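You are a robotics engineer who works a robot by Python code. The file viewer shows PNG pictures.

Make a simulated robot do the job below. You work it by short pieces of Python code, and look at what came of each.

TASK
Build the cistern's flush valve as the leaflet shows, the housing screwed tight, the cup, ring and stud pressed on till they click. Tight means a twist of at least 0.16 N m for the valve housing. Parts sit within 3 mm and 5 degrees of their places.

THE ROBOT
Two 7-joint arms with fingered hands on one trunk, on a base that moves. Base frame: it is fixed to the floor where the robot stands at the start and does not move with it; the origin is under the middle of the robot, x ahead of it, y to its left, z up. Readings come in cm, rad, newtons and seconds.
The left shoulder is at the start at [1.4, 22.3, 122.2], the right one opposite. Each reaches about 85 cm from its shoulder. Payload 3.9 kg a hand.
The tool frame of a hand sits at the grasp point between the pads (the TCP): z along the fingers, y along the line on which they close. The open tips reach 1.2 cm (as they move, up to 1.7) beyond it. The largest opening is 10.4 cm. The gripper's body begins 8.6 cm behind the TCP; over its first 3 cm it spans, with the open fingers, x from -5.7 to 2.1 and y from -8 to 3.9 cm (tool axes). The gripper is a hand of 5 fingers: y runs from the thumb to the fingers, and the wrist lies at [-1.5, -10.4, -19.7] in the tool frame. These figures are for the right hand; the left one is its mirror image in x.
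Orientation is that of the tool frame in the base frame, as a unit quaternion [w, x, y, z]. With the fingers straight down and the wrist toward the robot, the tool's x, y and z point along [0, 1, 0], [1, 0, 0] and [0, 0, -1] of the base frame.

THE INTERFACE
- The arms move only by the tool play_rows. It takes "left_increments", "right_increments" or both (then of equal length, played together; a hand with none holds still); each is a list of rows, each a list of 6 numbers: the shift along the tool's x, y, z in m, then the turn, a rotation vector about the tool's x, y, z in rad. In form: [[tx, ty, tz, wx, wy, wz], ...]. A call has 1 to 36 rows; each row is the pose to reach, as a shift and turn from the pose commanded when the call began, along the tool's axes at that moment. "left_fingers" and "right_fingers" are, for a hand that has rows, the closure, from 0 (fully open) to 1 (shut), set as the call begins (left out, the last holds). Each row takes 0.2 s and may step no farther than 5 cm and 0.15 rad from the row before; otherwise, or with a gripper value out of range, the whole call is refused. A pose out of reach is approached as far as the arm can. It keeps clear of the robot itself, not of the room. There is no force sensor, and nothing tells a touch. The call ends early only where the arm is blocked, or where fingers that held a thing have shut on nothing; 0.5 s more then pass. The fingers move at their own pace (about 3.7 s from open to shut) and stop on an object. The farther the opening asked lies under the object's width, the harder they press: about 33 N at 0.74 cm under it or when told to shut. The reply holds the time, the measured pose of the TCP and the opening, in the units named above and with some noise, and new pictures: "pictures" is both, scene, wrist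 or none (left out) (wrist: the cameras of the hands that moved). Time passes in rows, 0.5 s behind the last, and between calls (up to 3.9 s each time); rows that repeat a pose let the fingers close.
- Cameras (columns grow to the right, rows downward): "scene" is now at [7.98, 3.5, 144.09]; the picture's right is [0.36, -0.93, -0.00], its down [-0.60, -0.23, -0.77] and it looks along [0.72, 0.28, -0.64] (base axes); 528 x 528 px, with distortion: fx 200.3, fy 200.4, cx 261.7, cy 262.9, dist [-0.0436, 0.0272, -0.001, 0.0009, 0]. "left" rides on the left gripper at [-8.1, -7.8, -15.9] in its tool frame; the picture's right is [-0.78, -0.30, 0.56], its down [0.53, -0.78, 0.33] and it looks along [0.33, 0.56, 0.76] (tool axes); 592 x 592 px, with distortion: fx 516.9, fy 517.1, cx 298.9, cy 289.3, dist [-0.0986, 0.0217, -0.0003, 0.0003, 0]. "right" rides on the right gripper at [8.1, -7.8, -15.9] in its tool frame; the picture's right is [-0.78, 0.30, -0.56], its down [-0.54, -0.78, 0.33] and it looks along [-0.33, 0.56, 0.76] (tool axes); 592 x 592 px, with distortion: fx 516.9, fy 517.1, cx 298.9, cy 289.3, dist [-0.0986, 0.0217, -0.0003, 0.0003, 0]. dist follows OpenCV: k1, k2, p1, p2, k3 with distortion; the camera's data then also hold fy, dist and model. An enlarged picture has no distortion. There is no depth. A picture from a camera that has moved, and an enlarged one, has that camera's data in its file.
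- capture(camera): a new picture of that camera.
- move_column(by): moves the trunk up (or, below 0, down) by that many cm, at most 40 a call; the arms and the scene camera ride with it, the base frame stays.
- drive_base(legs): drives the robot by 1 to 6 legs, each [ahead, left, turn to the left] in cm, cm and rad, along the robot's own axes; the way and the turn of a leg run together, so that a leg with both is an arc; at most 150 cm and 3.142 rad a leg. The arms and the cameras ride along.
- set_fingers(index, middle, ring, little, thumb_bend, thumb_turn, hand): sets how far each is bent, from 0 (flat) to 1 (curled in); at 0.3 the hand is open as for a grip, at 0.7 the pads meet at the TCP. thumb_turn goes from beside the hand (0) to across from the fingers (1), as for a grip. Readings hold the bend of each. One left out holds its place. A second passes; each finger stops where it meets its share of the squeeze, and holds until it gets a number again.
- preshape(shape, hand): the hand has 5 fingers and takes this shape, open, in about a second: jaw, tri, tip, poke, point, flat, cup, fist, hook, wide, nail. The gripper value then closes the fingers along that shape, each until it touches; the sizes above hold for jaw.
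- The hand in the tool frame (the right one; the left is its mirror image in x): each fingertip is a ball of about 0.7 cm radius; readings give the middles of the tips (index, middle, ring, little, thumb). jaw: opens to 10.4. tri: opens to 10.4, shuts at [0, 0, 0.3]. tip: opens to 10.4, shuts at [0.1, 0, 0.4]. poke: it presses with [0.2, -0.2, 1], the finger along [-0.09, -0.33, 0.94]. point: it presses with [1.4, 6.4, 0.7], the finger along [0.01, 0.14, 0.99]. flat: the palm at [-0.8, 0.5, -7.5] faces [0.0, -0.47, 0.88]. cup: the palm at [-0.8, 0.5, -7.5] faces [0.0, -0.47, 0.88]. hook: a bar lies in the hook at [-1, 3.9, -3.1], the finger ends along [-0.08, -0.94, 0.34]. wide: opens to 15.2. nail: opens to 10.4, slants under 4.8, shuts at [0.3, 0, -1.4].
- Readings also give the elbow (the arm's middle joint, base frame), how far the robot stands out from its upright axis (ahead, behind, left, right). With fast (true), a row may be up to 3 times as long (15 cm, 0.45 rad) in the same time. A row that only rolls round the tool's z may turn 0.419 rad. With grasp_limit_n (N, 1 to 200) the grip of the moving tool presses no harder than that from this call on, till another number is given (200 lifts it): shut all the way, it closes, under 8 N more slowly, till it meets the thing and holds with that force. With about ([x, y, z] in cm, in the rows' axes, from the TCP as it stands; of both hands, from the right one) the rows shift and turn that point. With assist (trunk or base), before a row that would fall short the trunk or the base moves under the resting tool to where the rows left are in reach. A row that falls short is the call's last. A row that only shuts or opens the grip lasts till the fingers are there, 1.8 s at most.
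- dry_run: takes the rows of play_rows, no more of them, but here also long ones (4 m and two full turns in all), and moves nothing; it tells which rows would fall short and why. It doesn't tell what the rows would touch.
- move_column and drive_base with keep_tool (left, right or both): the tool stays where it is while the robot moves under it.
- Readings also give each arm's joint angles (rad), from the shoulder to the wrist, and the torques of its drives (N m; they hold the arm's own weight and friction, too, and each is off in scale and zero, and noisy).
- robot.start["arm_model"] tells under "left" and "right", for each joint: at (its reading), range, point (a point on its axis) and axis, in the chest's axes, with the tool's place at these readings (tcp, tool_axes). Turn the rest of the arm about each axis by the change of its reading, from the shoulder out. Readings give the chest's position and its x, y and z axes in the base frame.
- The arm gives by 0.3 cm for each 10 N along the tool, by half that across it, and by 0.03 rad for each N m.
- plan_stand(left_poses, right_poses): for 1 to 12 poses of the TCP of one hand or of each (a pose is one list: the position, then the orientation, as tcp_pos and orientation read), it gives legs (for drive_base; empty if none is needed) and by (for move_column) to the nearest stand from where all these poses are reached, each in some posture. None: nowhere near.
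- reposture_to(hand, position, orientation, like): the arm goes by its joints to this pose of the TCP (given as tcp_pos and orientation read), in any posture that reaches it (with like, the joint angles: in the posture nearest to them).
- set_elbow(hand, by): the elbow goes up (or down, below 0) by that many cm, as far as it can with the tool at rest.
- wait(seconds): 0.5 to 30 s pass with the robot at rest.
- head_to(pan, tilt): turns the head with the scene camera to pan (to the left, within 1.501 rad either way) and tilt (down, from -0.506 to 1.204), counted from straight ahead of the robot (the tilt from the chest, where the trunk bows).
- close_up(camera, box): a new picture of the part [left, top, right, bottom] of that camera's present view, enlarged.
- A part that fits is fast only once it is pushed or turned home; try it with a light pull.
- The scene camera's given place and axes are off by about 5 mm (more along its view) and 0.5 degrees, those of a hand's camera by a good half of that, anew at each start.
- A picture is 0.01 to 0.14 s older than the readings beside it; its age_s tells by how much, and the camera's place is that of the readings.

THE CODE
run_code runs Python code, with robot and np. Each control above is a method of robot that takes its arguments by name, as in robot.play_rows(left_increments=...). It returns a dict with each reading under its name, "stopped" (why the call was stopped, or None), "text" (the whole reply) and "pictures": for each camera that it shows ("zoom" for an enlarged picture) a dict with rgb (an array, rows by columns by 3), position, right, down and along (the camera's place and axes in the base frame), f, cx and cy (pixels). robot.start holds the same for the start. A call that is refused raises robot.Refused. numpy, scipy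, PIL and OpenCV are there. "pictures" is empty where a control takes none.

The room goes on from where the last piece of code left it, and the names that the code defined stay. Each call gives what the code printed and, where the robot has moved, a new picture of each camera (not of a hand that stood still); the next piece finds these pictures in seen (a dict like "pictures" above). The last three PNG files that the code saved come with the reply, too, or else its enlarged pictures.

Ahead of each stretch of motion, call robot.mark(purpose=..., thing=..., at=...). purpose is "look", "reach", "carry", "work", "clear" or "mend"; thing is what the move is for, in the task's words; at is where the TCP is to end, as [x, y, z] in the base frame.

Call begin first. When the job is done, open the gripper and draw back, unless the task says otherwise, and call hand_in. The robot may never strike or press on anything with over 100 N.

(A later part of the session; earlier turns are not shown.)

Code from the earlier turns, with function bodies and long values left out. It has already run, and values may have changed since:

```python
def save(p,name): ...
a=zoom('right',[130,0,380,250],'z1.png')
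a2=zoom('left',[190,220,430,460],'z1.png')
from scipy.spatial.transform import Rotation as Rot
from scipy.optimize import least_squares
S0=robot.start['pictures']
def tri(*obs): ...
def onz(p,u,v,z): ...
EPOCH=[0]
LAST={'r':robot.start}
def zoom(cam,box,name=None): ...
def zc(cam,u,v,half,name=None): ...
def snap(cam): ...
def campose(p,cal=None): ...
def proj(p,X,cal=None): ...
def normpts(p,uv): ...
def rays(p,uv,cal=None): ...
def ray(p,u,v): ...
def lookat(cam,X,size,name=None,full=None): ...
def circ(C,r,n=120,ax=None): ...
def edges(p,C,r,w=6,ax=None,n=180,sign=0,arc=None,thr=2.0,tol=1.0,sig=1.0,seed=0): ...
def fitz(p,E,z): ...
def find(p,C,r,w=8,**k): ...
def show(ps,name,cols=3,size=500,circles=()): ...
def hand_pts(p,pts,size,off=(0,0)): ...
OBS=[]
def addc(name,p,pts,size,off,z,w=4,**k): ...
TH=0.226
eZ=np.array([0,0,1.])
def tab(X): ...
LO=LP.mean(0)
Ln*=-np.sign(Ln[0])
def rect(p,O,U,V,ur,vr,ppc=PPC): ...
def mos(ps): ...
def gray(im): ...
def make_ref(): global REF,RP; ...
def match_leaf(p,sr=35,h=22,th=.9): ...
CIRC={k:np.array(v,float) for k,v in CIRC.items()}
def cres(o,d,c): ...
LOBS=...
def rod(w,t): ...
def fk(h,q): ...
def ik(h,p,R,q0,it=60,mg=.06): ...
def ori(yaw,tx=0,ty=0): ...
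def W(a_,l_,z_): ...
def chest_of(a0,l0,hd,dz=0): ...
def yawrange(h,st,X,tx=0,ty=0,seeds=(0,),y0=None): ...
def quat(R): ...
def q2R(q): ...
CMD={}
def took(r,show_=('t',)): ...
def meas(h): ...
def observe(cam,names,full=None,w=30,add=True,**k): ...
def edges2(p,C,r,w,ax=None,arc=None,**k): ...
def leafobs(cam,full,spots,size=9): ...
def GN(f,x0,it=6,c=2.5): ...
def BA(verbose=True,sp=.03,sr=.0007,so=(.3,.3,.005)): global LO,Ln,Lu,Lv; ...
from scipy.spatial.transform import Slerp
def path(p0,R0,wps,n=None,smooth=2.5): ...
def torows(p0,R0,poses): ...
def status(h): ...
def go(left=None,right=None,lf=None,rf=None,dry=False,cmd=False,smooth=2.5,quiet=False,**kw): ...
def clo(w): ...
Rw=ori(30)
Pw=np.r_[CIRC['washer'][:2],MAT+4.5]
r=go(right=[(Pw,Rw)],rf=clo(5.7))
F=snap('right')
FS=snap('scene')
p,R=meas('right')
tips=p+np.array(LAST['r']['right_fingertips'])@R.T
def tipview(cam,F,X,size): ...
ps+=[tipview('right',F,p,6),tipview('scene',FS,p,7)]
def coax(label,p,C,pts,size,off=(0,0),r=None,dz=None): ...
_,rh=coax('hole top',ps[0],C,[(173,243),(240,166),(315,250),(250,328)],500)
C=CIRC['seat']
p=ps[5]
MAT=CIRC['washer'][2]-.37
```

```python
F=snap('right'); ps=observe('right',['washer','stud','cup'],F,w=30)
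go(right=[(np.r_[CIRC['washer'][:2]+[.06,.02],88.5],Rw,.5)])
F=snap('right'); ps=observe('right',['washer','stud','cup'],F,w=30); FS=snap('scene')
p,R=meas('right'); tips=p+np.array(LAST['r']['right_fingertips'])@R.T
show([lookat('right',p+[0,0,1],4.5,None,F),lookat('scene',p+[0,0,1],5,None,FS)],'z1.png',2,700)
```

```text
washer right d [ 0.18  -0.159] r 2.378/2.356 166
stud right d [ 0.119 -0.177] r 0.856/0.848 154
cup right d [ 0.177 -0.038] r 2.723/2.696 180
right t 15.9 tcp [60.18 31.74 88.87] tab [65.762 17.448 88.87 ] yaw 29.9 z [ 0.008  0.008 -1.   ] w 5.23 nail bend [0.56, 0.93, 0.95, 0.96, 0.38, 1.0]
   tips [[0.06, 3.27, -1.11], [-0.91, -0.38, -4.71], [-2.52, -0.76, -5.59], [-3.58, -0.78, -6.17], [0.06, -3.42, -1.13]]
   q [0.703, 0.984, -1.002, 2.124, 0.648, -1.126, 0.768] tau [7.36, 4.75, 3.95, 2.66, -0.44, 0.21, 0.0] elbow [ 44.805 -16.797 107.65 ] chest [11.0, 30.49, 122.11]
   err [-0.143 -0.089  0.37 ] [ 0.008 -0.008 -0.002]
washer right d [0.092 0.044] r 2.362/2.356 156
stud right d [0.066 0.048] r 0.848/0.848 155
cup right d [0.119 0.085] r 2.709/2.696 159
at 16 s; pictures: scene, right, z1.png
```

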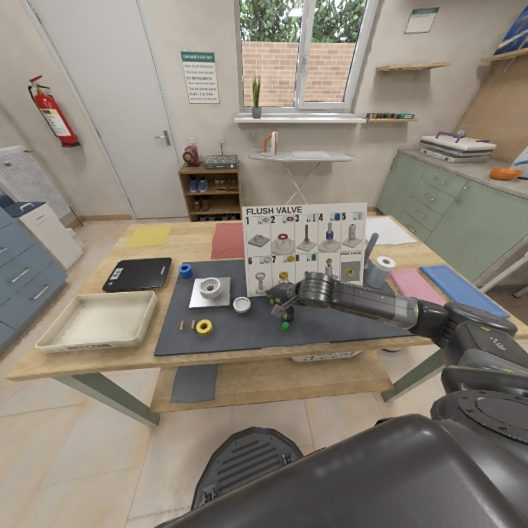

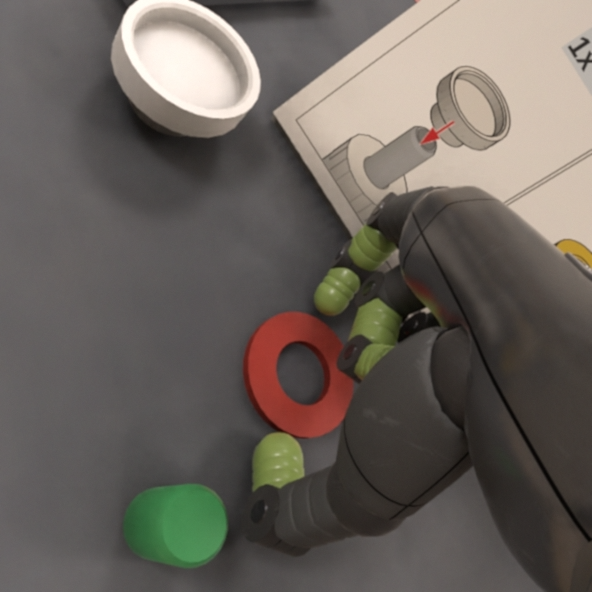

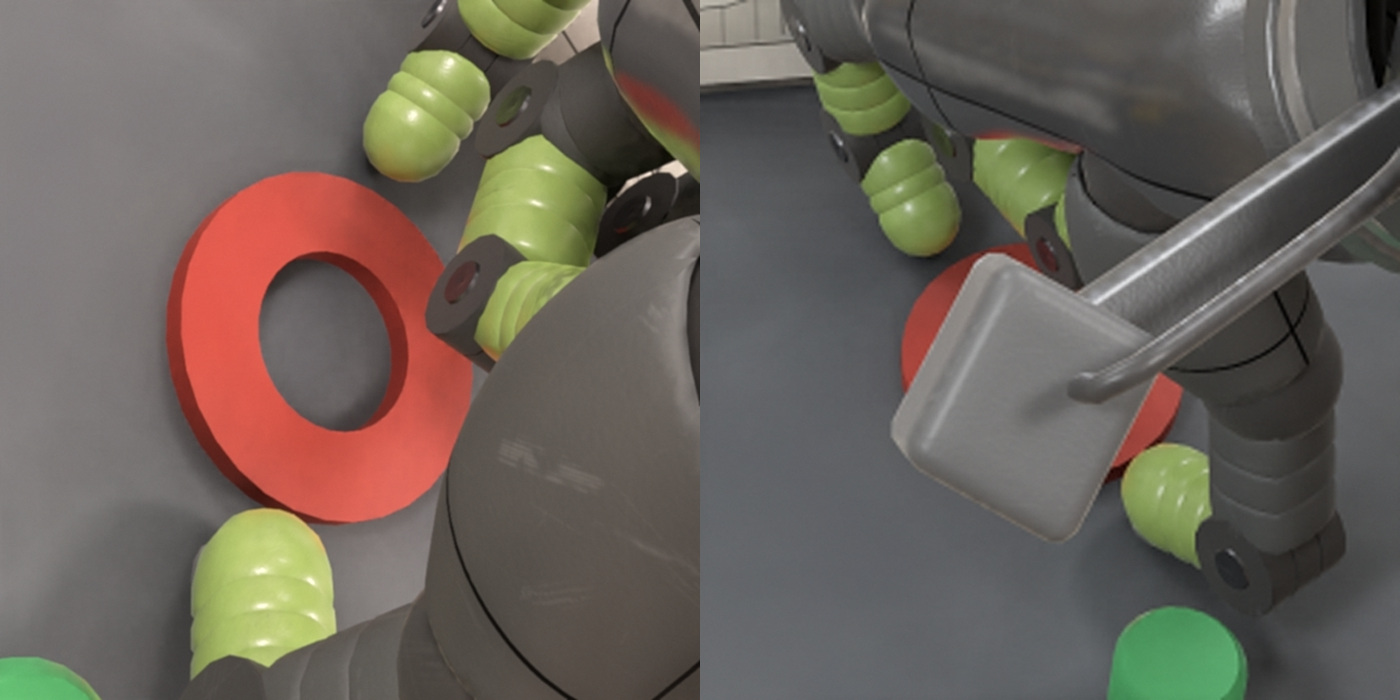

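```python
def grip(h,c,n=1,**kw):
    r=took(robot.play_rows(**{h+'_increments':[[0]*6]*n,h+'_fingers':float(c)},**kw)); status(h); return r
CMD['right']=(CMD['right'][0]-[.15,.03,.08],CMD['right'][1])
r=grip('right',1,grasp_limit_n=5); print(r['text'].split('\n')[-8:])
if 4.0<r['right_width']<5.0:
    robot.mark(purpose='carry',thing='red sealing washer',at=[*CIRC['seat'][:2],93.3])
    go(right=[(CMD['right'][0]+[0,0,4],None,.8)],cmd=True)
```

```text
right t 17.2 tcp [60.29 31.77 88.48] tab [65.876 17.452 88.48 ] yaw 29.8 z [ 0.005  0.007 -1.   ] w 4.19 nail bend [0.64, 0.95, 0.97, 0.98, 0.43, 1.0]
   tips [[0.01, 2.91, -1.36], [-0.88, -0.48, -5.15], [-2.53, -0.68, -5.82], [-3.61, -0.84, -6.54], [0.06, -2.81, -1.43]]
   q [0.698, 0.983, -1.005, 2.117, 0.642, -1.121, 0.768] tau [10.23, 5.42, 5.04, 4.33, -0.45, 0.11, -0.02] elbow [ 44.894 -16.859 107.7  ] chest [11.17, 30.56, 122.09]
['right_elbow: [47.53, -6.37, 107.7]', "right joints allow a turn about the tool's z of: [1.047, -3.665]", 'trunk travel left (down, up): [-33.6, 5.5]', 'robot x, y, heading: [13.8, 31.36, 0.439]', 'stands out: [50.9, 34.5, 61.4, 56.1]', 'chest position: [11.17, 30.56, 122.09]', 'chest axes: [[0.9057, 0.4238, -0.0127], [-0.4238, 0.9058, -0.0008], [0.0112, 0.0061, 0.9999]]', 'head pan, tilt: [-0.298, 0.721]']
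right t 19.3 tcp [60.11 31.74 92.39] tab [65.694 17.463 92.39 ] yaw 29.9 z [ 0.004  0.005 -1.   ] w 4.17 nail bend [0.64, 1.0, 1.0, 1.0, 0.43, 1.0]
   tips [[0.01, 2.91, -1.36], [-0.89, -0.35, -5.67], [-2.53, -0.59, -6.46], [-3.71, -0.63, -6.84], [0.06, -2.81, -1.43]]
   q [0.766, 0.995, -0.965, 2.171, 0.731, -1.21, 0.759] tau [12.21, 4.33, 6.86, 4.1, -0.9, 0.47, 0.03] elbow [ 45.429 -16.807 108.59 ] chest [11.19, 30.55, 122.09]
   err [-0.063 -0.059 -0.03 ] [ 0.005 -0.004 -0.001]
at 19 s; pictures: scene, right
```

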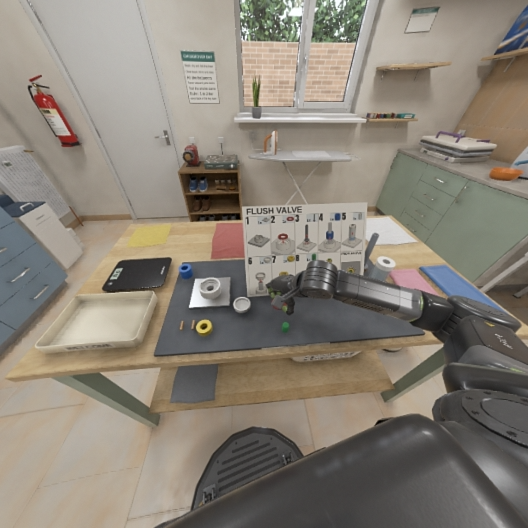

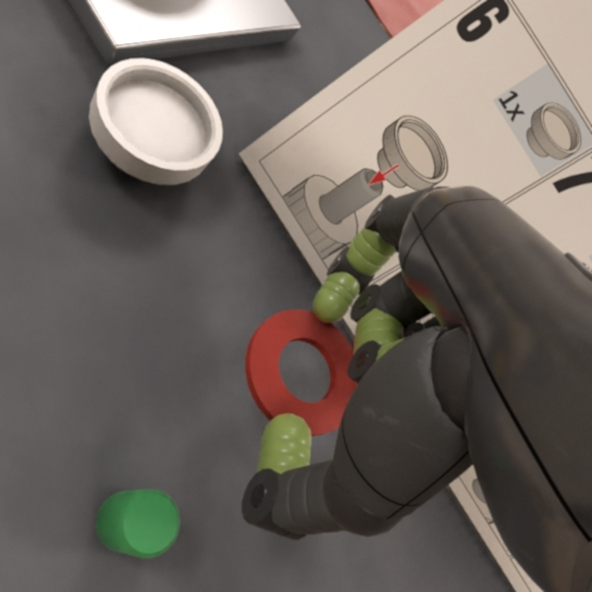

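```python
LOG={}
def took(r):
    LAST['r']=r; EPOCH[0]+=1; LOG[EPOCH[0]]={k:v for k,v in r.items() if k!='pictures'}
    if r.get('stopped'): print('STOPPED',r['stopped'])
    return r
def rawpose(p): return campose(p,{p['cam']:np.zeros(6)})
F=snap('right'); o,Rc=rawpose(F); p,R=meas('right'); print(R.T@(o-p),(R.T@Rc).T)
MOUNT={}
for h in('left','right'):
    o,Rc=rawpose(S0[h]); R=q2R(robot.start[h+'_orientation']); MOUNT[h]=(R.T@(o-robot.start[h+'_tcp_pos']),R.T@Rc); print(MOUNT[h][0],MOUNT[h][1].T)
ps=observe('right',['stud','cup'],F,w=30)
p,R=meas('right')
pw=lookat('right',p+[0,0,1],3,'z1.png',F)
```

```text
[  7.986  -7.613 -15.854] [[-0.777  0.296 -0.556]
 [-0.534 -0.778  0.332]
 [-0.334  0.554  0.762]]
[ -8.095  -7.77  -15.917] [[-0.776 -0.296  0.558]
 [ 0.535 -0.778  0.331]
 [ 0.336  0.554  0.761]]
[  8.078  -7.982 -15.79 ] [[-0.777  0.296 -0.555]
 [-0.534 -0.777  0.333]
 [-0.333  0.555  0.762]]
stud right d [0.181 0.014] r 0.851/0.848 156
cup right d [0.221 0.074] r 2.711/2.696 180
at 19 s; pictures: z1.png
```

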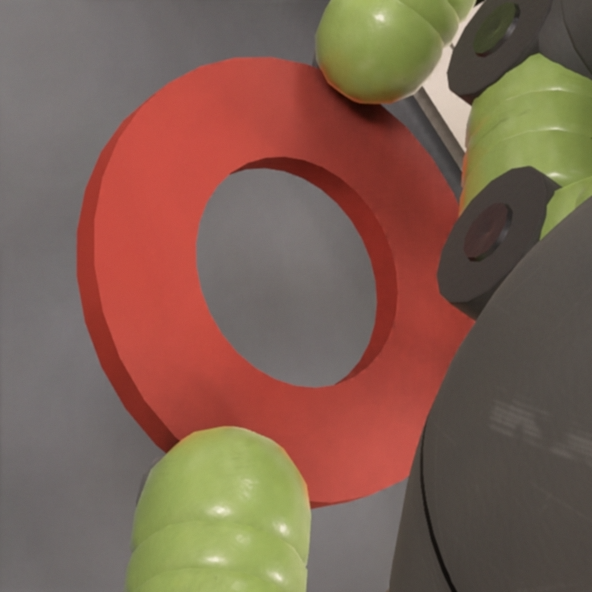

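```python
Rm=Rot.from_matrix(np.array([[-.7768,.296,-.5558],[-.5343,-.7775,.332],[-.334,.5545,.762]]).T).as_matrix(); Mx=np.diag([-1.,1,1])
MOUNT={'right':(np.array([8.08,-7.8,-15.88]),Rm),'left':(np.array([-8.08,-7.8,-15.88]),Mx@Rm@Mx)}
FUS={}
def meas(h):
    k=(h,EPOCH[0])
    if k not in FUS:
        r=LAST['r']; pc=robot.capture(camera=h)['pictures'][h]; pc['cam']=h; o,Rc=rawpose(pc)
        R=Rot.from_matrix([q2R(r[h+'_orientation']),Rc@MOUNT[h][1].T]).mean().as_matrix()
        FUS[k]=((np.array(r[h+'_tcp_pos'])+o-R@MOUNT[h][0])/2,R)
    return FUS[k]
def fixpic(p,cam):
    p['cam']=cam;p['ep']=EPOCH[0]
    if cam!='scene':
        t,R=meas(cam); p['position']=t+R@MOUNT[cam][0]; p['right'],p['down'],p['along']=(R@MOUNT[cam][1]).T; p['tool']=(t,R)
    return p
def zoom(cam,box,name=None):
    z=fixpic(robot.close_up(camera=cam,box=[int(round(x)) for x in box])['pictures']['zoom'],cam)
    if name: save(z,name)
    return z
def snap(cam): return fixpic(robot.capture(camera=cam)['pictures'][cam],cam)
def cres3(o,d,C,ax,r):
    t=((C-o)@ax)/(d@ax); v=o+d*t[:,None]-C; rr=np.linalg.norm(v,axis=1); v/=rr[:,None]
    n=np.cross(np.cross(ax,v),d); n/=np.linalg.norm(n,axis=1)[:,None]; return (rr-r)*np.abs((n*v).sum(1))
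def sres(o,d,C,ax,r):
    n=np.cross(d,ax); n/=np.linalg.norm(n,axis=1)[:,None]; return np.abs(n@(C-o))-r
def fit3d(items,C0,ax0=(0,0,1),sax=1.,sz=10.,label=''):
    """items: (pic,E,r,dz) circle at C+dz*ax, dz None: cylinder silhouette"""
    ax0=np.array(ax0,float); ax0=ax0/ax0[2]
    def f(x):
        ax=np.r_[x[3:],1];ax=ax/np.linalg.norm(ax); out=[(x[3:]-ax0[:2])/sax,[(x[2]-C0[2])/sz]]
        for p,E,r,dz in items:
            o,d=rays(p,E); e=sres(o,d,x[:3],ax,r) if dz is None else cres3(o,d,x[:3]+dz*ax,ax,r)
            out.append(e/(.02 if p['cam']=='scene' else .012)*min(1,np.sqrt(30/len(E))))
        return np.concatenate(out)
    x,sd=GN(f,np.r_[C0,ax0[:2]],8,c=1.); ax=np.r_[x[3:],1];ax/=np.linalg.norm(ax)
    if label: print(label,'C',x[:3],'ax',ax,'sd',sd,'rms %.2f'%np.sqrt((f(x)**2).sum()/sum(min(30,len(i[1])) for i in items)))
    return x[:3],ax
def track(p,C,ax,circs,ws=(4,2.5),label='',**k):
    """circs: (r,dz,arc[,thr])"""
    C0=np.array(C);ax0=np.array(k.pop('ax0',ax))
    for w in ws:
        items=[(p,edges(p,C+c_[1]*np.array(ax),c_[0],w,ax=ax,arc=c_[2],thr=c_[3] if len(c_)>3 else 1.5),c_[0],c_[1]) for c_ in circs]; items=[i for i in items if len(i[1])]
        C,ax=fit3d(items,np.r_[C[:2],C0[2]],ax0,label=label if w==ws[-1] else '',**k)
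    p.setdefault('ov',[]).extend(i[1] for i in items); return C,ax,items
def go(left=None,right=None,lf=None,rf=None,dry=False,free=True,smooth=2.5,quiet=False,**kw):
    hs={h:w for h,w in(('left',left),('right',right)) if w}
    n=max(len(path(*CMD[h],w,smooth=smooth)) for h,w in hs.items()); P={h:path(*CMD[h],w,n,smooth) for h,w in hs.items()}
    args={h+'_increments':torows(*CMD[h],P[h]) for h in hs}
    if dry: print(n,'rows:',robot.dry_run(**args)['text']); return
    if lf is not None: args['left_fingers']=float(lf)
    if rf is not None: args['right_fingers']=float(rf)
    r=took(robot.play_rows(**args,**kw))
    if r.get('stopped'): print(r['text'])
    for h in hs:
        CMD[h]=P[h][-1]
        if not quiet: status(h)
        p,R=meas(h); e=p-CMD[h][0]; w=Rot.from_matrix(R@CMD[h][1].T).as_rotvec(); print('   err',e,w)
        if free and not r.get('stopped'): CMD[h]=(CMD[h][0]+.25*e,Rot.from_rotvec(.2*w).as_matrix()@CMD[h][1])
    return r
CMD['left']=meas('left')
BA(sp=.08,sr=.001,so=(.02,.02,.0003))
F=snap('right'); p,R=meas('right'); pw=fixpic(pw,'right')
rW=CIRC['washer'][3]
C,ax=fit3d([(pw,np.array([(94,255),(245,57),(130,122),(150,410),(430,150)],float),rW,0),(pw,np.array([(196,245),(278,157),(397,285),(315,387)],float),1.22,0)],p+[0,0,1])
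C,ax,it=track(pw,C,ax,[(rW,0,None),(1.22,0,None)],label='washer')
HELD={'right':(R.T@(C-p),R.T@ax)}; print(HELD)
show([pw],'z1.png',1,600,circles=[(C-.4*ax,rW,ax)])
```

```text
scene [ 0.15   0.228 -0.768  7.369  3.065 -5.104] sd [0.09  0.14  0.154 0.717 1.353 1.24 ]
left [-0.151  0.044  0.028 -0.213 -3.248 -0.299] sd [0.123 0.113 0.172 1.379 1.245 1.552]
right [-0.175  0.067 -0.329 -1.558  0.032 -3.552] sd [0.119 0.098 0.167 1.119 0.861 1.346]
cup [59.16  43.756 91.817  2.693] sd [0.112 0.102 0.192 0.005] tab [67.46  29.387 91.817]
float [71.327 68.309 92.804  2.292] sd [0.141 0.133 0.195 0.005] tab [84.82  50.589 92.804]
housing [78.137 -3.352 99.414  2.923] sd [0.15  0.137 0.191 0.006] tab [ 75.399 -20.776  99.414]
ring [50.07  53.342 90.847  2.193] sd [0.107 0.1   0.193 0.004] tab [60.75  40.766 90.847]
seat [63.591 55.748 93.748  3.584] sd [0.122 0.113 0.192 0.007] tab [74.466 40.081 93.748]
stemtop [ 85.331   0.4   105.591   0.929] sd [0.16  0.143 0.189 0.003] tab [ 83.251 -18.731 105.591]
stud [53.48  29.42  91.933  0.847] sd [0.106 0.096 0.192 0.002] tab [58.713 16.688 91.933]
washer [60.305 31.849 89.435  2.353] sd [0.112 0.102 0.194 0.004] tab [65.908 17.526 89.435]
odo [-0.002  0.007  0.   ] [0.019 0.02  0.   ]
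rms circles [0.2 0.5 0.3 0.3 0.3 0.3 0.5 0.5 0.3 0.5 0.7 0.7 0.2 1.1 0.7 0.5 0.3 0.4 0.3 0.3 0.4 0.3 0.4 0.3 0.4 0.2 0.6 0.4 0.3 0.4 0.2 0.6 0.3 0.3 0.3 0.7 0.6 0.4 0.4
 0.5 0.3 0.3 0.5 0.3 0.3 0.2 0.3] leaf [0.3 0.2 0.5 0.4 0.7 0.8 0.5 0.6 0.7 0.5 0.9 1.  0.7 0.8]
view dev {('left', 0): 0.3, ('right', 0): 1.0, ('right', 2): 1.0, ('right', 5): 2.0, ('right', 6): 1.2, ('right', 7): 1.5, ('right', 9): 0.8, ('scene', 0): 0.9, ('scene', 1): 1.1, ('scene', 2): 0.7, ('scene', 3): 0.4, ('scene', 5): 0.4}
washer C [60.216 31.992 93.261] ax [-0.031  0.067  0.997] sd [0.017 0.002 0.022 0.003 0.004] rms 0.30
{'right': (array([ 0.162,  0.163, -0.882]), array([ 0.071,  0.029, -0.997]))}
at 19 s; pictures: z1.png
```

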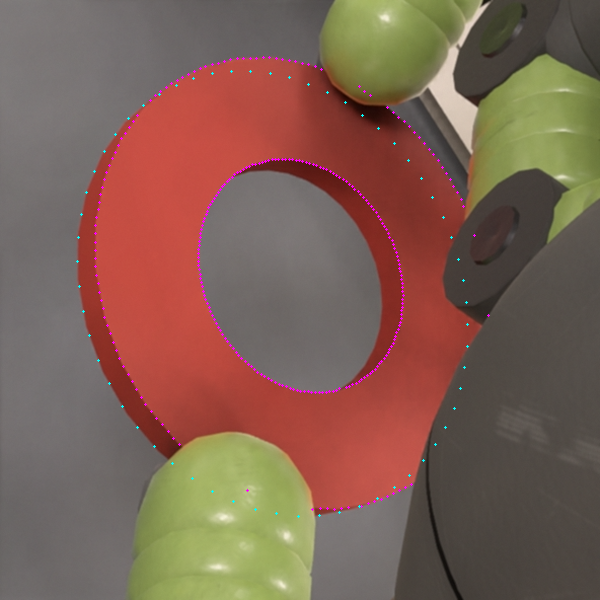

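```python
def holdpose(h,X,R0,ax=(0,0,1)):
    c_,a_=HELD[h]; R=Rot.align_vectors([ax],[R0@a_])[0].as_matrix()@R0; return np.array(X)-R@c_,R
def cmdoff(h): return CMD[h][0]-meas(h)[0]
SE=CIRC['seat'][:3].copy()
P1,R1=holdpose('right',SE+[0,0,1.6],ori(35))
go(right=[(W(68,33,95.8),R1,3),(P1+[0,0,.8],R1,2.5),(P1,R1,.8)])
def washer_rel():
    global F,pw
    F=snap('right'); p,R=meas('right'); pw=lookat('right',SE+[0,0,.6],4.4,None,F)
    C,ax,it=track(pw,p+R@HELD['right'][0],R@HELD['right'][1],[(rW,0,None),(1.22,0,None)],ws=(6,2.5),label='washer')
    HELD['right']=(R.T@(C-p),R.T@ax); print(HELD)
    E=edges2(pw,SE,CIRC['seat'][3],25); Cs,axs=fit3d([(pw,E,CIRC['seat'][3],0)],SE,sax=.002)
    Cs,axs,it=track(pw,Cs,axs,[(CIRC['seat'][3],0,None)],label='seat',sax=.002); OBS.append(('seat',pw,it[0][1]))
    print('rel',C-Cs); show([pw],'z1.png',1,700); return C-Cs,ax
rel,ax=washer_rel()
```

```text
right t 22.8 tcp [63.613 55.498 94.455] tab [74.431 39.832 94.455] yaw 34.5 z [-0.03   0.069 -0.997] w 4.17 nail bend [0.64, 1.0, 1.0, 1.0, 0.43, 1.0]
   tips [[0.01, 2.91, -1.36], [-0.89, -0.35, -5.67], [-2.53, -0.59, -6.46], [-3.71, -0.63, -6.84], [0.06, -2.81, -1.43]]
   q [1.049, 0.311, -1.061, 1.529, 0.686, -1.244, 0.653] tau [17.93, -0.82, 6.91, 5.3, -0.79, 0.6, 0.11] elbow [ 55.06    4.014 106.93 ] chest [11.34, 30.69, 122.14]
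   err [ 0.04  -0.083  0.003] [ 0.    -0.003 -0.007]
washer C [63.634 55.671 95.337] ax [-0.006  0.005  1.   ] sd [0.016 0.004 0.023 0.003 0.004] rms 0.47
{'right': (array([ 0.162,  0.17 , -0.869]), array([ 0.077,  0.031, -0.997]))}
seat C [63.515 55.888 93.747] ax [0.    0.001 1.   ] sd [0.01  0.005 0.019 0.002 0.002] rms 0.58
rel [ 0.119 -0.217  1.59 ]
at 23 s; pictures: scene, right, z1.png
```

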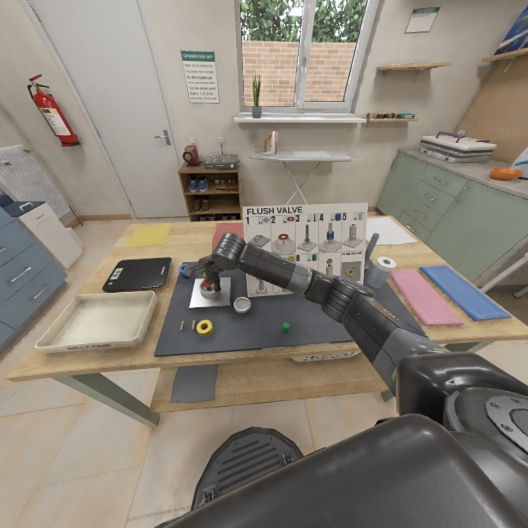

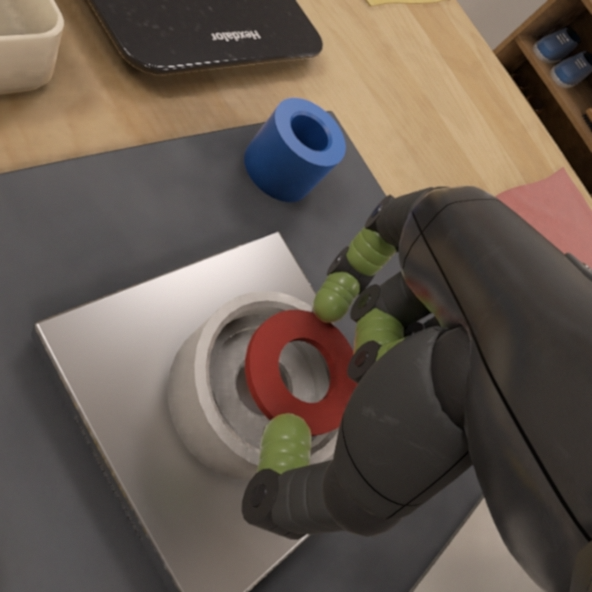

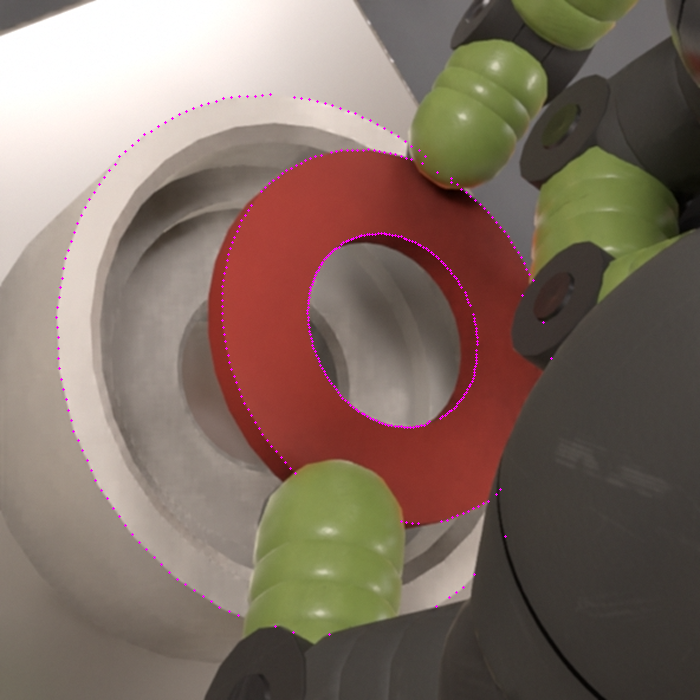

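```python
Cs=np.array([63.515,55.888,93.747])
coax('chamfer',pw,Cs,[(91,310),(275,124),(165,167),(125,470),(200,563)],700)
coax('bore',pw,Cs,[(103,320),(275,143),(170,185)],700)
coax('step out',pw,Cs,[(265,166),(200,187),(150,230)],700,r=3.0)
coax('step in',pw,Cs,[(250,194),(200,206),(160,235),(400,290),(432,360)],700)
coax('floor',pw,Cs,[(235,207),(190,218),(160,240),(385,290),(417,370)],700)
ps=observe('right',['float'],F,w=40)
go(right=[(CMD['right'][0]-rel+[0,0,.5],None,.4)])
rel,ax=washer_rel()
```

```text
chamfer dz -0.12 r 3.156 rms 0.047 z 93.63
bore dz -0.18 r 2.910 rms 0.028 z 93.57
step out dz -1.43 r 3.000 rms 0.278 z 92.32
step in dz -1.04 r 2.462 rms 0.030 z 92.71
floor dz -1.32 r 2.394 rms 0.012 z 92.43
float right d [-0.12   0.096] r 2.288/2.292 179
right t 24.3 tcp [63.498 55.818 93.315] tab [74.391 40.17  93.315] yaw 34.6 z [-0.03   0.069 -0.997] w 4.17 nail bend [0.64, 1.0, 1.0, 1.0, 0.43, 1.0]
   tips [[0.01, 2.91, -1.36], [-0.89, -0.35, -5.67], [-2.53, -0.59, -6.46], [-3.71, -0.63, -6.84], [0.06, -2.81, -1.43]]
   q [1.031, 0.302, -1.07, 1.511, 0.668, -1.223, 0.654] tau [18.02, -0.74, 6.47, 5.64, -0.81, 0.79, 0.14] elbow [ 55.044   4.213 106.43 ] chest [11.34, 30.69, 122.14]
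   err [ 0.035  0.041 -0.048] [-0.001 -0.002 -0.005]
washer C [63.506 55.988 94.219] ax [-0.005  0.005  1.   ] sd [0.016 0.004 0.022 0.003 0.004] rms 0.45
{'right': (array([ 0.17 ,  0.159, -0.89 ]), array([ 0.075,  0.03 , -0.997]))}
seat C [63.523 55.921 93.767] ax [-0.001  0.     1.   ] sd [0.014 0.008 0.027 0.002 0.002] rms 0.66
rel [-0.017  0.067  0.452]
at 24 s; pictures: scene, right, z1.png
```

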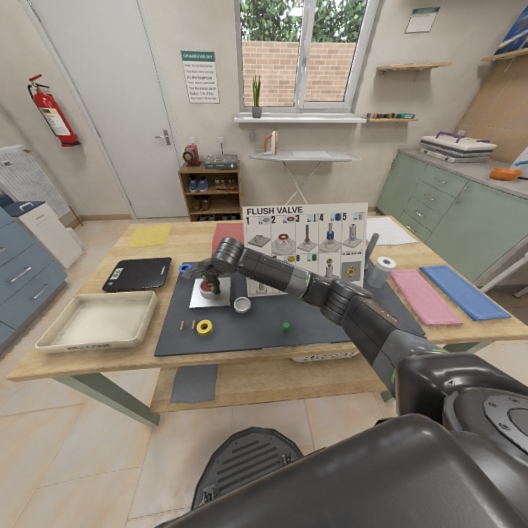

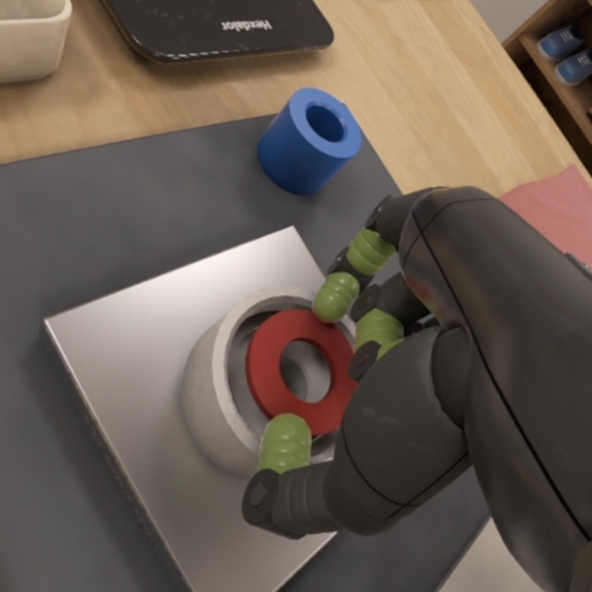

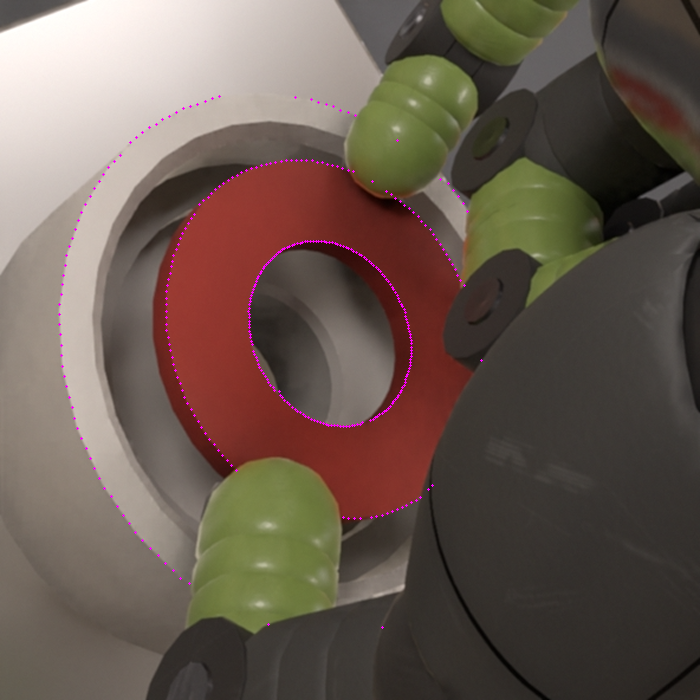

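```python
go(right=[(CMD['right'][0]+[0,-.05,0],None,.4)],rf=clo(5.1),free=False)
F=snap('right'); pw=lookat('right',SE+[0,0,0],4.4,'z1.png',F)
```

```text
right t 25.6 tcp [63.594 55.858 93.521] tab [74.494 40.187 93.521] yaw 34.6 z [-0.03   0.069 -0.997] w 5.09 nail bend [0.58, 0.96, 0.98, 0.98, 0.38, 1.0]
   tips [[0.06, 3.16, -1.21], [-0.91, -0.39, -5.12], [-2.48, -0.66, -5.89], [-3.57, -0.72, -6.44], [-0.02, -3.29, -1.31]]
   q [1.037, 0.3, -1.068, 1.51, 0.672, -1.227, 0.653] tau [16.75, -0.69, 5.24, 4.4, -0.31, 0.11, -0.04] elbow [ 54.884   4.321 106.38 ] chest [11.33, 30.7, 122.14]
   err [0.122 0.121 0.17 ] [-0.    -0.002 -0.004]
at 26 s; pictures: scene, right, z1.png
```

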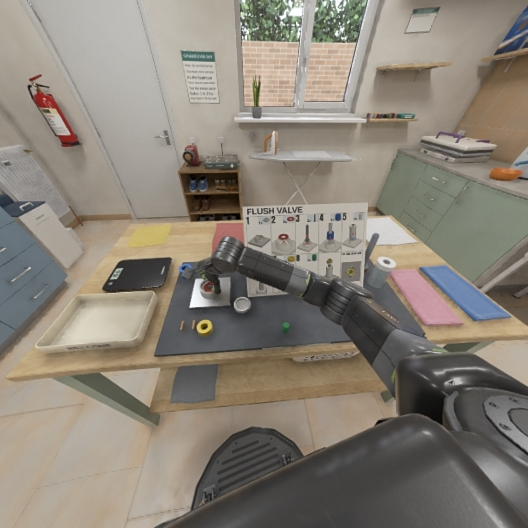

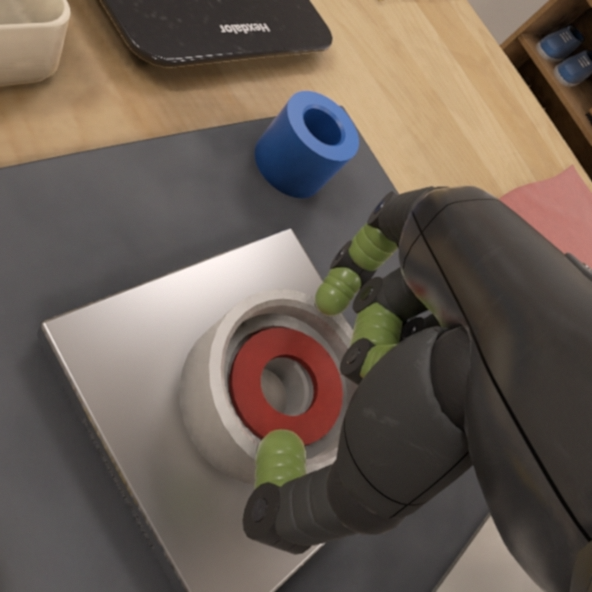

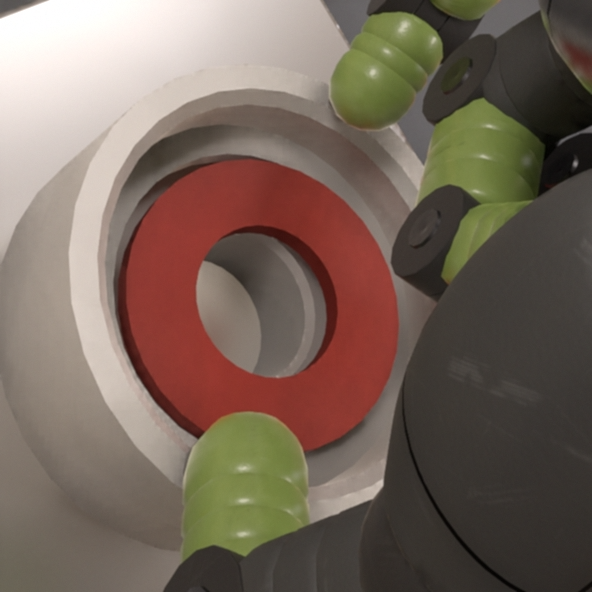

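```python
def seatfit(p,w=25,add=True):
    E=edges2(p,SE,CIRC['seat'][3],w); Cs,axs=fit3d([(p,E,CIRC['seat'][3],0)],SE,sax=.002,sz=.15)
    Cs,axs,it=track(p,Cs,axs,[(CIRC['seat'][3],0,None)],label='seat',sax=.002,sz=.15)
    if add: OBS.append(('seat',p,it[0][1]))
    return Cs
Cs=seatfit(pw)
C,ax=fit3d([(pw,np.array([(126,290),(245,158),(398,320),(340,438),(160,200)],float),rW,0),(pw,np.array([(196,285),(255,227),(337,310),(280,377)],float),1.22,0)],SE-[0,0,1])
C,ax,it=track(pw,C,ax,[(rW,0,None),(1.22,0,None)],label='washer'); print(C-Cs, meas('right')[1].T@(C-Cs),meas('right')[1].T@ax)
show([pw,lookat('scene',SE,4.4)],'z1.png',2,700)
```

```text
seat C [63.574 55.917 93.756] ax [-0. -0.  1.] sd [0.015 0.008 0.027 0.002 0.002] rms 0.58
washer C [63.638 55.837 92.9  ] ax [-0.075  0.048  0.996] sd [0.016 0.003 0.025 0.004 0.004] rms 0.37
[ 0.064 -0.08  -0.856] [-0.16  -0.042  0.846] [ 0.156  0.016 -0.988]
at 26 s; pictures: z1.png
```

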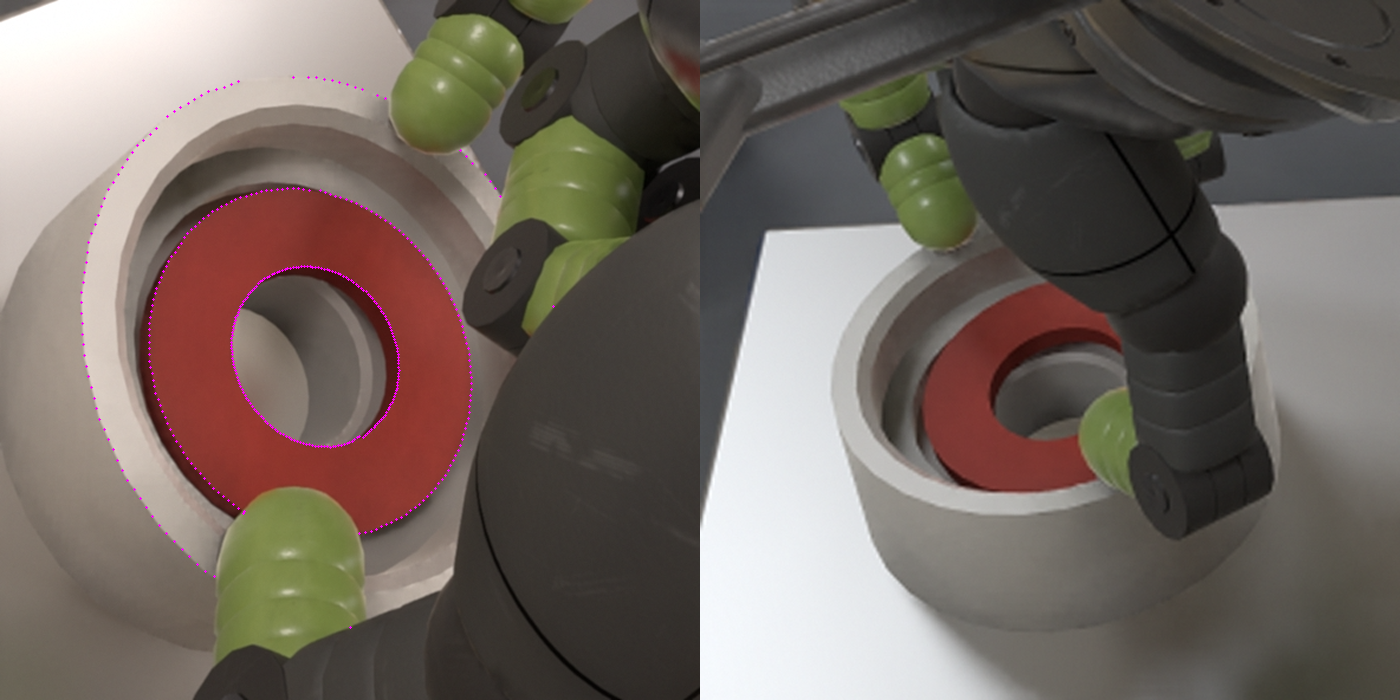

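```python
WOFF=C-Cs; WAX=ax.copy()
FS=snap('scene')
def onleaf(p,u,v): o,d=ray(p,u,v); return o+d*((LO-o)@Ln)/(d@Ln)
print([tab(onleaf(FS,*uv)) for uv in[(242,206),(369,203)]],tab(onleaf(a,265,514)),tab(onleaf(a,575,8)),tab(onleaf(a2,470,63)))
ST=CIRC['stemtop'][:3].copy(); Rs=ori(-18)
robot.mark(purpose='clear',thing='red sealing washer',at=W(66,30,104).tolist())
go(right=[(CMD['right'][0]+[0,0,3.5],None,1.5),(W(66,32,104),ori(25))])
robot.mark(purpose='reach',thing='valve stem (overflow tube)',at=(ST-[0,0,2]).tolist())
r=took(robot.preshape(shape='tri',hand='right')); status('right')
wp=[(W(68,-12,110),ori(-10)),(ST+[0,0,4]+Rs@[.25,0,0],Rs,3)]
go(right=wp,dry=True)
```

```text
[array([ 87.062,  27.954, 115.698]), array([ 87.673, -14.463, 115.368])] [ 72.72  -14.397  89.604] [ 86.472 -14.133 113.308] [71.874 27.439 89.512]
right t 28.0 tcp [ 57.179  45.92  103.911] tab [ 66.015  31.94  103.911] yaw 24.8 z [ 0.005 -0.001 -1.   ] w 5.04 nail bend [0.58, 0.93, 0.95, 0.96, 0.38, 1.0]
   tips [[0.06, 3.16, -1.21], [-0.95, -0.42, -4.76], [-2.48, -0.72, -5.61], [-3.67, -0.73, -6.22], [-0.02, -3.29, -1.31]]
   q [1.126, 0.464, -0.988, 2.035, 0.733, -1.742, 0.967] tau [16.59, -0.17, 6.18, 2.84, -0.91, 0.44, 0.02] elbow [ 56.039  -0.828 109.84 ] chest [11.32, 30.64, 122.18]
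   err [ 0.028 -0.055 -0.089] [-0.001 -0.005 -0.004]
right t 28.9 tcp [ 57.19   45.929 103.908] tab [ 66.027  31.946 103.908] yaw 24.8 z [ 0.005 -0.003 -1.   ] w 9.34 tri bend [0.33, 0.34, 0.95, 0.96, 0.34, 0.98]
   tips [[0.84, 5.62, 0.3], [-0.92, 5.43, 0.32], [-2.48, -0.72, -5.61], [-3.67, -0.73, -6.22], [0.16, -5.86, 0.17]]
   q [1.126, 0.463, -0.988, 2.035, 0.733, -1.74, 0.967] tau [16.23, 0.34, 6.74, 3.48, -0.99, 0.49, 0.07] elbow [ 56.039  -0.828 109.84 ] chest [11.32, 30.64, 122.18]
21 rows: every row is in reach
right fingertips at the last pose, as now bent (base frame): [[91.2, 1.0, 109.3], [91.1, -0.8, 109.2], [84.4, -1.8, 115.2], [84.1, -3.0, 115.8], [79.4, 1.1, 109.4]]
at 29 s; pictures: scene, right
```

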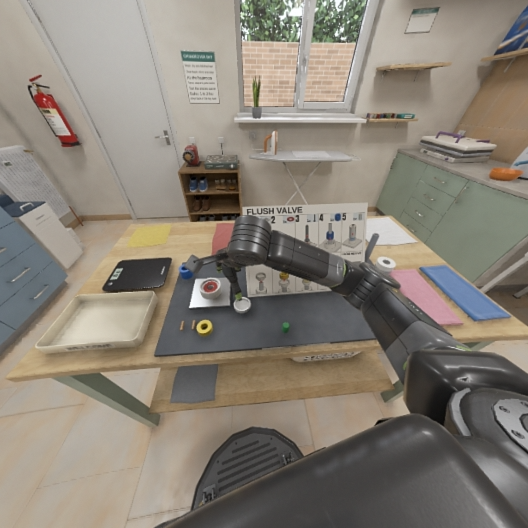

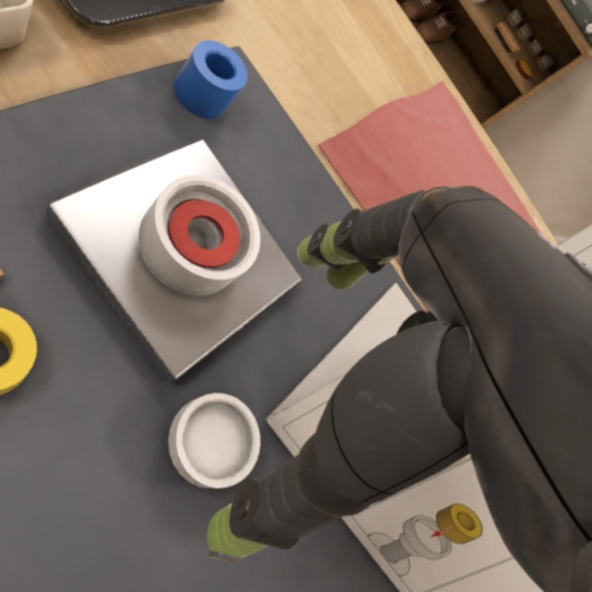

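```python
F=snap('right'); ps=observe('right',['seat','cup','float','ring'],F,w=40); FS=snap('scene'); ps+=observe('scene',['seat','cup'],FS)
PLATE0=lookat('scene',SE-[0,0,3],9.5,None,FS); PLATE0r=lookat('right',SE-[0,0,3],9.5,None,F)
wp=[(W(70,-18,110),ori(-14)),(ST+[0,0,3.5],Rs,3)]
go(right=wp,rf=clo(5))
F=snap('right'); ps=observe('right',['stemtop','housing'],F,w=50)
show(ps+[PLATE0,PLATE0r],'z1.png',2,600)
```

```text
seat right d [-0.019  0.065] r 3.574/3.584 175
cup right d [-0.013  0.069] r 2.693/2.693 179
float right d [-0.074 -0.003] r 2.282/2.292 179
ring right d [0.011 0.072] r 2.189/2.193 79
seat scene d [-0.014  0.008] r 3.584/3.584 169
cup scene d [-0.016  0.004] r 2.694/2.693 163
right t 34.3 tcp [ 85.221   0.471 109.213] tab [ 83.16  -18.638 109.213] yaw -17.9 z [-0.003 -0.001 -1.   ] w 4.91 tri bend [0.51, 0.51, 0.95, 0.96, 0.51, 1.0]
   tips [[0.91, 3.16, 0.31], [-0.98, 3.22, 0.46], [-2.47, -0.7, -5.47], [-3.63, -0.82, -6.19], [0.0, -3.28, 0.3]]
   q [1.059, 1.159, -0.553, 1.314, 0.918, -1.436, 0.445] tau [14.27, 6.95, 6.3, 3.67, -0.72, 0.62, 0.1] elbow [ 45.432 -19.917 116.96 ] chest [11.25, 30.4, 122.31]
   err [-0.11   0.071  0.122] [-0.001  0.003  0.001]
stemtop right d [0.195 0.   ] r 0.951/0.929 159
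housing right d [0.128 0.017] r 2.926/2.923 94
at 34 s; pictures: scene, right, z1.png
```

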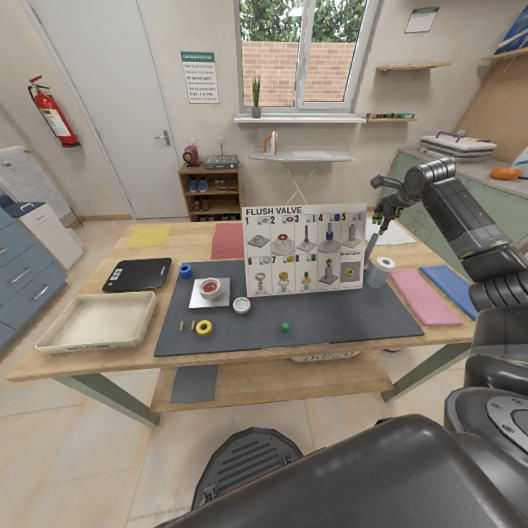

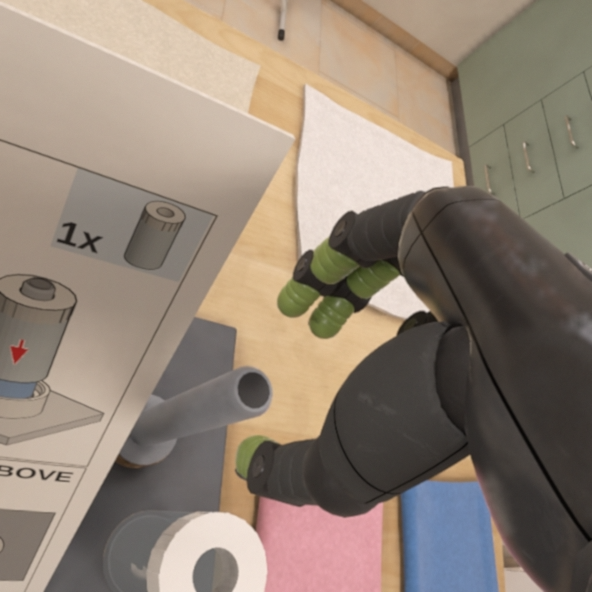

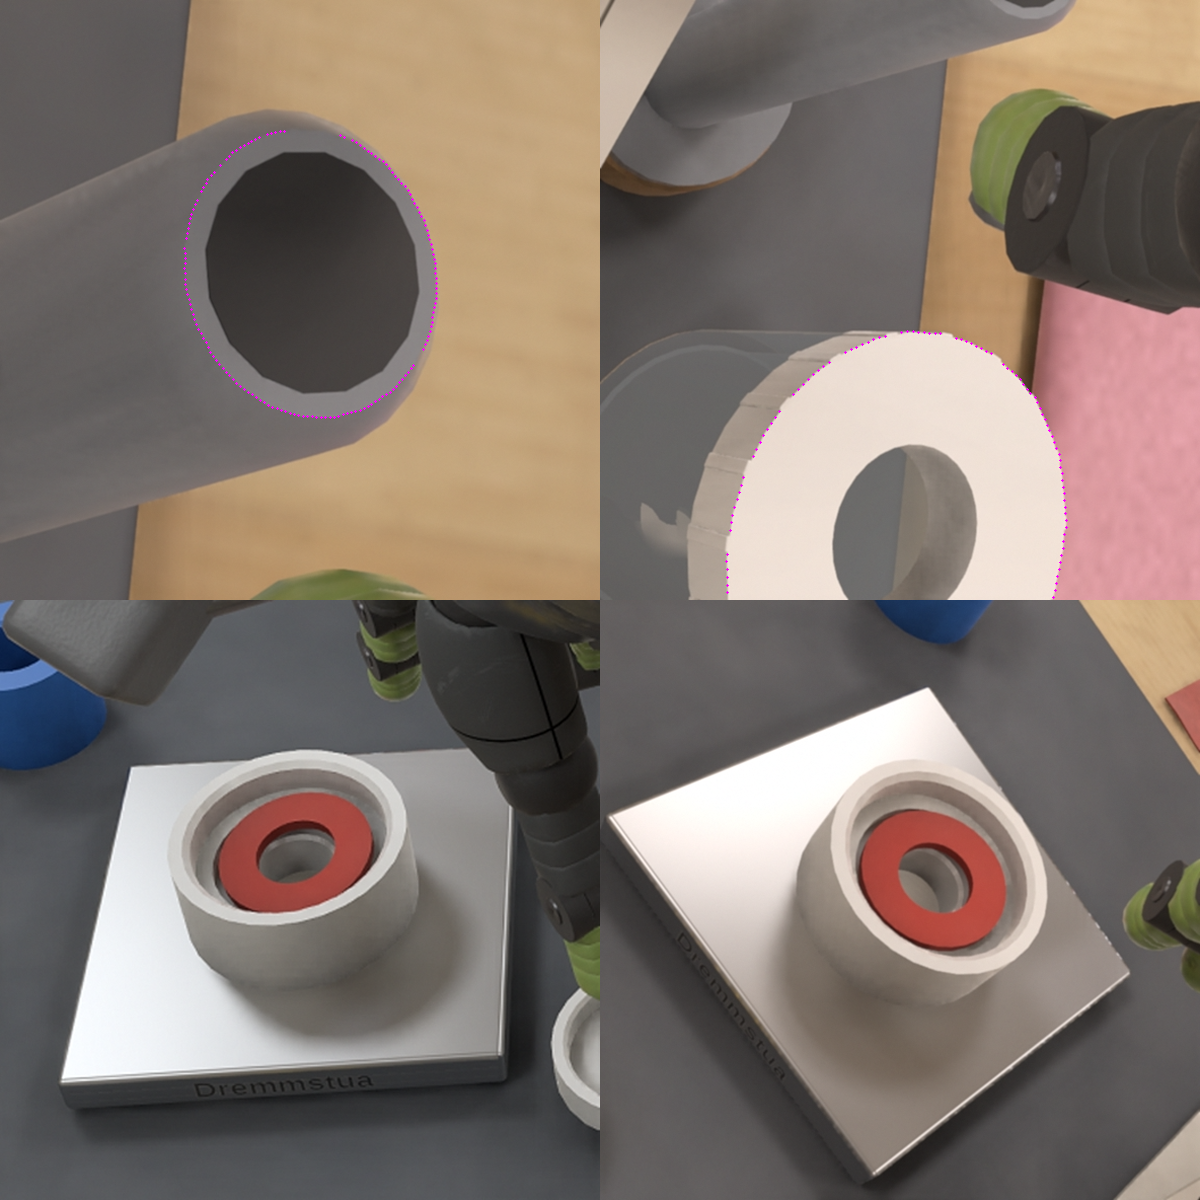

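```python
OBS[:]=[o_ for o_ in OBS if not(o_[0]=='stemtop' and o_[1]['ep']==EPOCH[0])]
Ct=ST+[.195,0,0]; Ch=CIRC['housing'][:3]+[.128,.017,0]
coax('stem hole',ps[0],Ct,[(206,250),(300,152),(419,280),(322,392)],600)
coax('flange',ps[1],Ct,[(792,105),(770,145),(720,177),(660,187),(620,170)],600,(600,0))
coax('tube foot',ps[1],Ct,[(648,100),(665,120),(700,127)],600,(600,0))
o,d=rays(ps[0],hand_pts(ps[0],[(0,218),(180,139),(0,540),(300,460)],600)); print('tube r',sres(o,d,Ct,eZ,0))
coax('housing hole',ps[1],Ch,[(833,545),(912,445),(977,520),(860,475),(955,585)],600,(600,0))
coax('housing hole bottom',ps[1],Ch,[(928,510),(918,560),(897,595),(915,462)],600,(600,0))
print('plate',[onz(PLATE0r,*hand_pts(PLATE0r,[q],600,(600,600))[0],90.65) for q in[(608,818),(928,688),(1130,973),(873,1176)]])
tgt=Ct+cmdoff('right')-[0,0,2.0]
go(right=[(np.r_[tgt[:2],107],None,1.6),(tgt,None,1.6)],rf=clo(3.6))
r=grip('right',1,grasp_limit_n=15)
if 1.6<r['right_width']<2.6:
    robot.mark(purpose='carry',thing='valve stem (overflow tube)',at=[*SE[:2],105.])
    go(right=[(CMD['right'][0]+[0,0,4],None,1.0)])
```

```text
stem hole dz 0.02 r 0.798 rms 0.007 z 105.61
flange dz -14.98 r 2.381 rms 0.045 z 90.61
tube foot dz -14.64 r 1.172 rms 0.008 z 90.96
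tube r [1.165 1.153 1.139 1.158]
housing hole dz 0.01 r 1.233 rms 0.017 z 99.42
housing hole bottom dz -1.87 r 1.321 rms 0.042 z 97.55
plate [array([55.898, 60.491, 90.65 ]), array([68.255, 63.332, 90.65 ]), array([71.13 , 51.004, 90.65 ]), array([58.73 , 48.147, 90.65 ])]
right t 36.0 tcp [ 85.55    0.276 103.493] tab [ 83.437 -18.902 103.493] yaw -17.9 z [-0.003 -0.001 -1.   ] w 3.6 tri bend [0.55, 0.56, 0.95, 0.96, 0.56, 1.0]
   tips [[0.91, 2.5, 0.37], [-0.82, 2.49, 0.45], [-2.47, -0.7, -5.47], [-3.63, -0.82, -6.19], [-0.03, -2.66, 0.27]]
   q [0.909, 1.173, -0.552, 1.321, 0.925, -1.299, 0.489] tau [12.79, 8.84, 6.61, 3.95, -0.69, 0.73, 0.2] elbow [ 44.361 -20.338 115.16 ] chest [11.25, 30.39, 122.31]
   err [-0.058 -0.072 -0.007] [-0.001  0.002  0.001]
right t 37.7 tcp [ 85.414   0.294 103.459] tab [ 83.308 -18.853 103.459] yaw -17.9 z [-0.002  0.    -1.   ] w 1.59 tri bend [0.65, 0.65, 0.98, 0.99, 0.63, 1.0]
   tips [[0.9, 1.36, 0.38], [-0.91, 1.48, 0.39], [-2.5, -0.76, -6.06], [-3.64, -0.86, -6.58], [-0.04, -1.66, 0.35]]
   q [0.908, 1.175, -0.552, 1.325, 0.927, -1.297, 0.49] tau [13.09, 9.82, 6.6, 4.42, -0.65, 0.51, 0.06] elbow [ 43.625 -20.548 115.09 ] chest [11.22, 30.39, 122.31]
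at 38 s; pictures: scene, right
```

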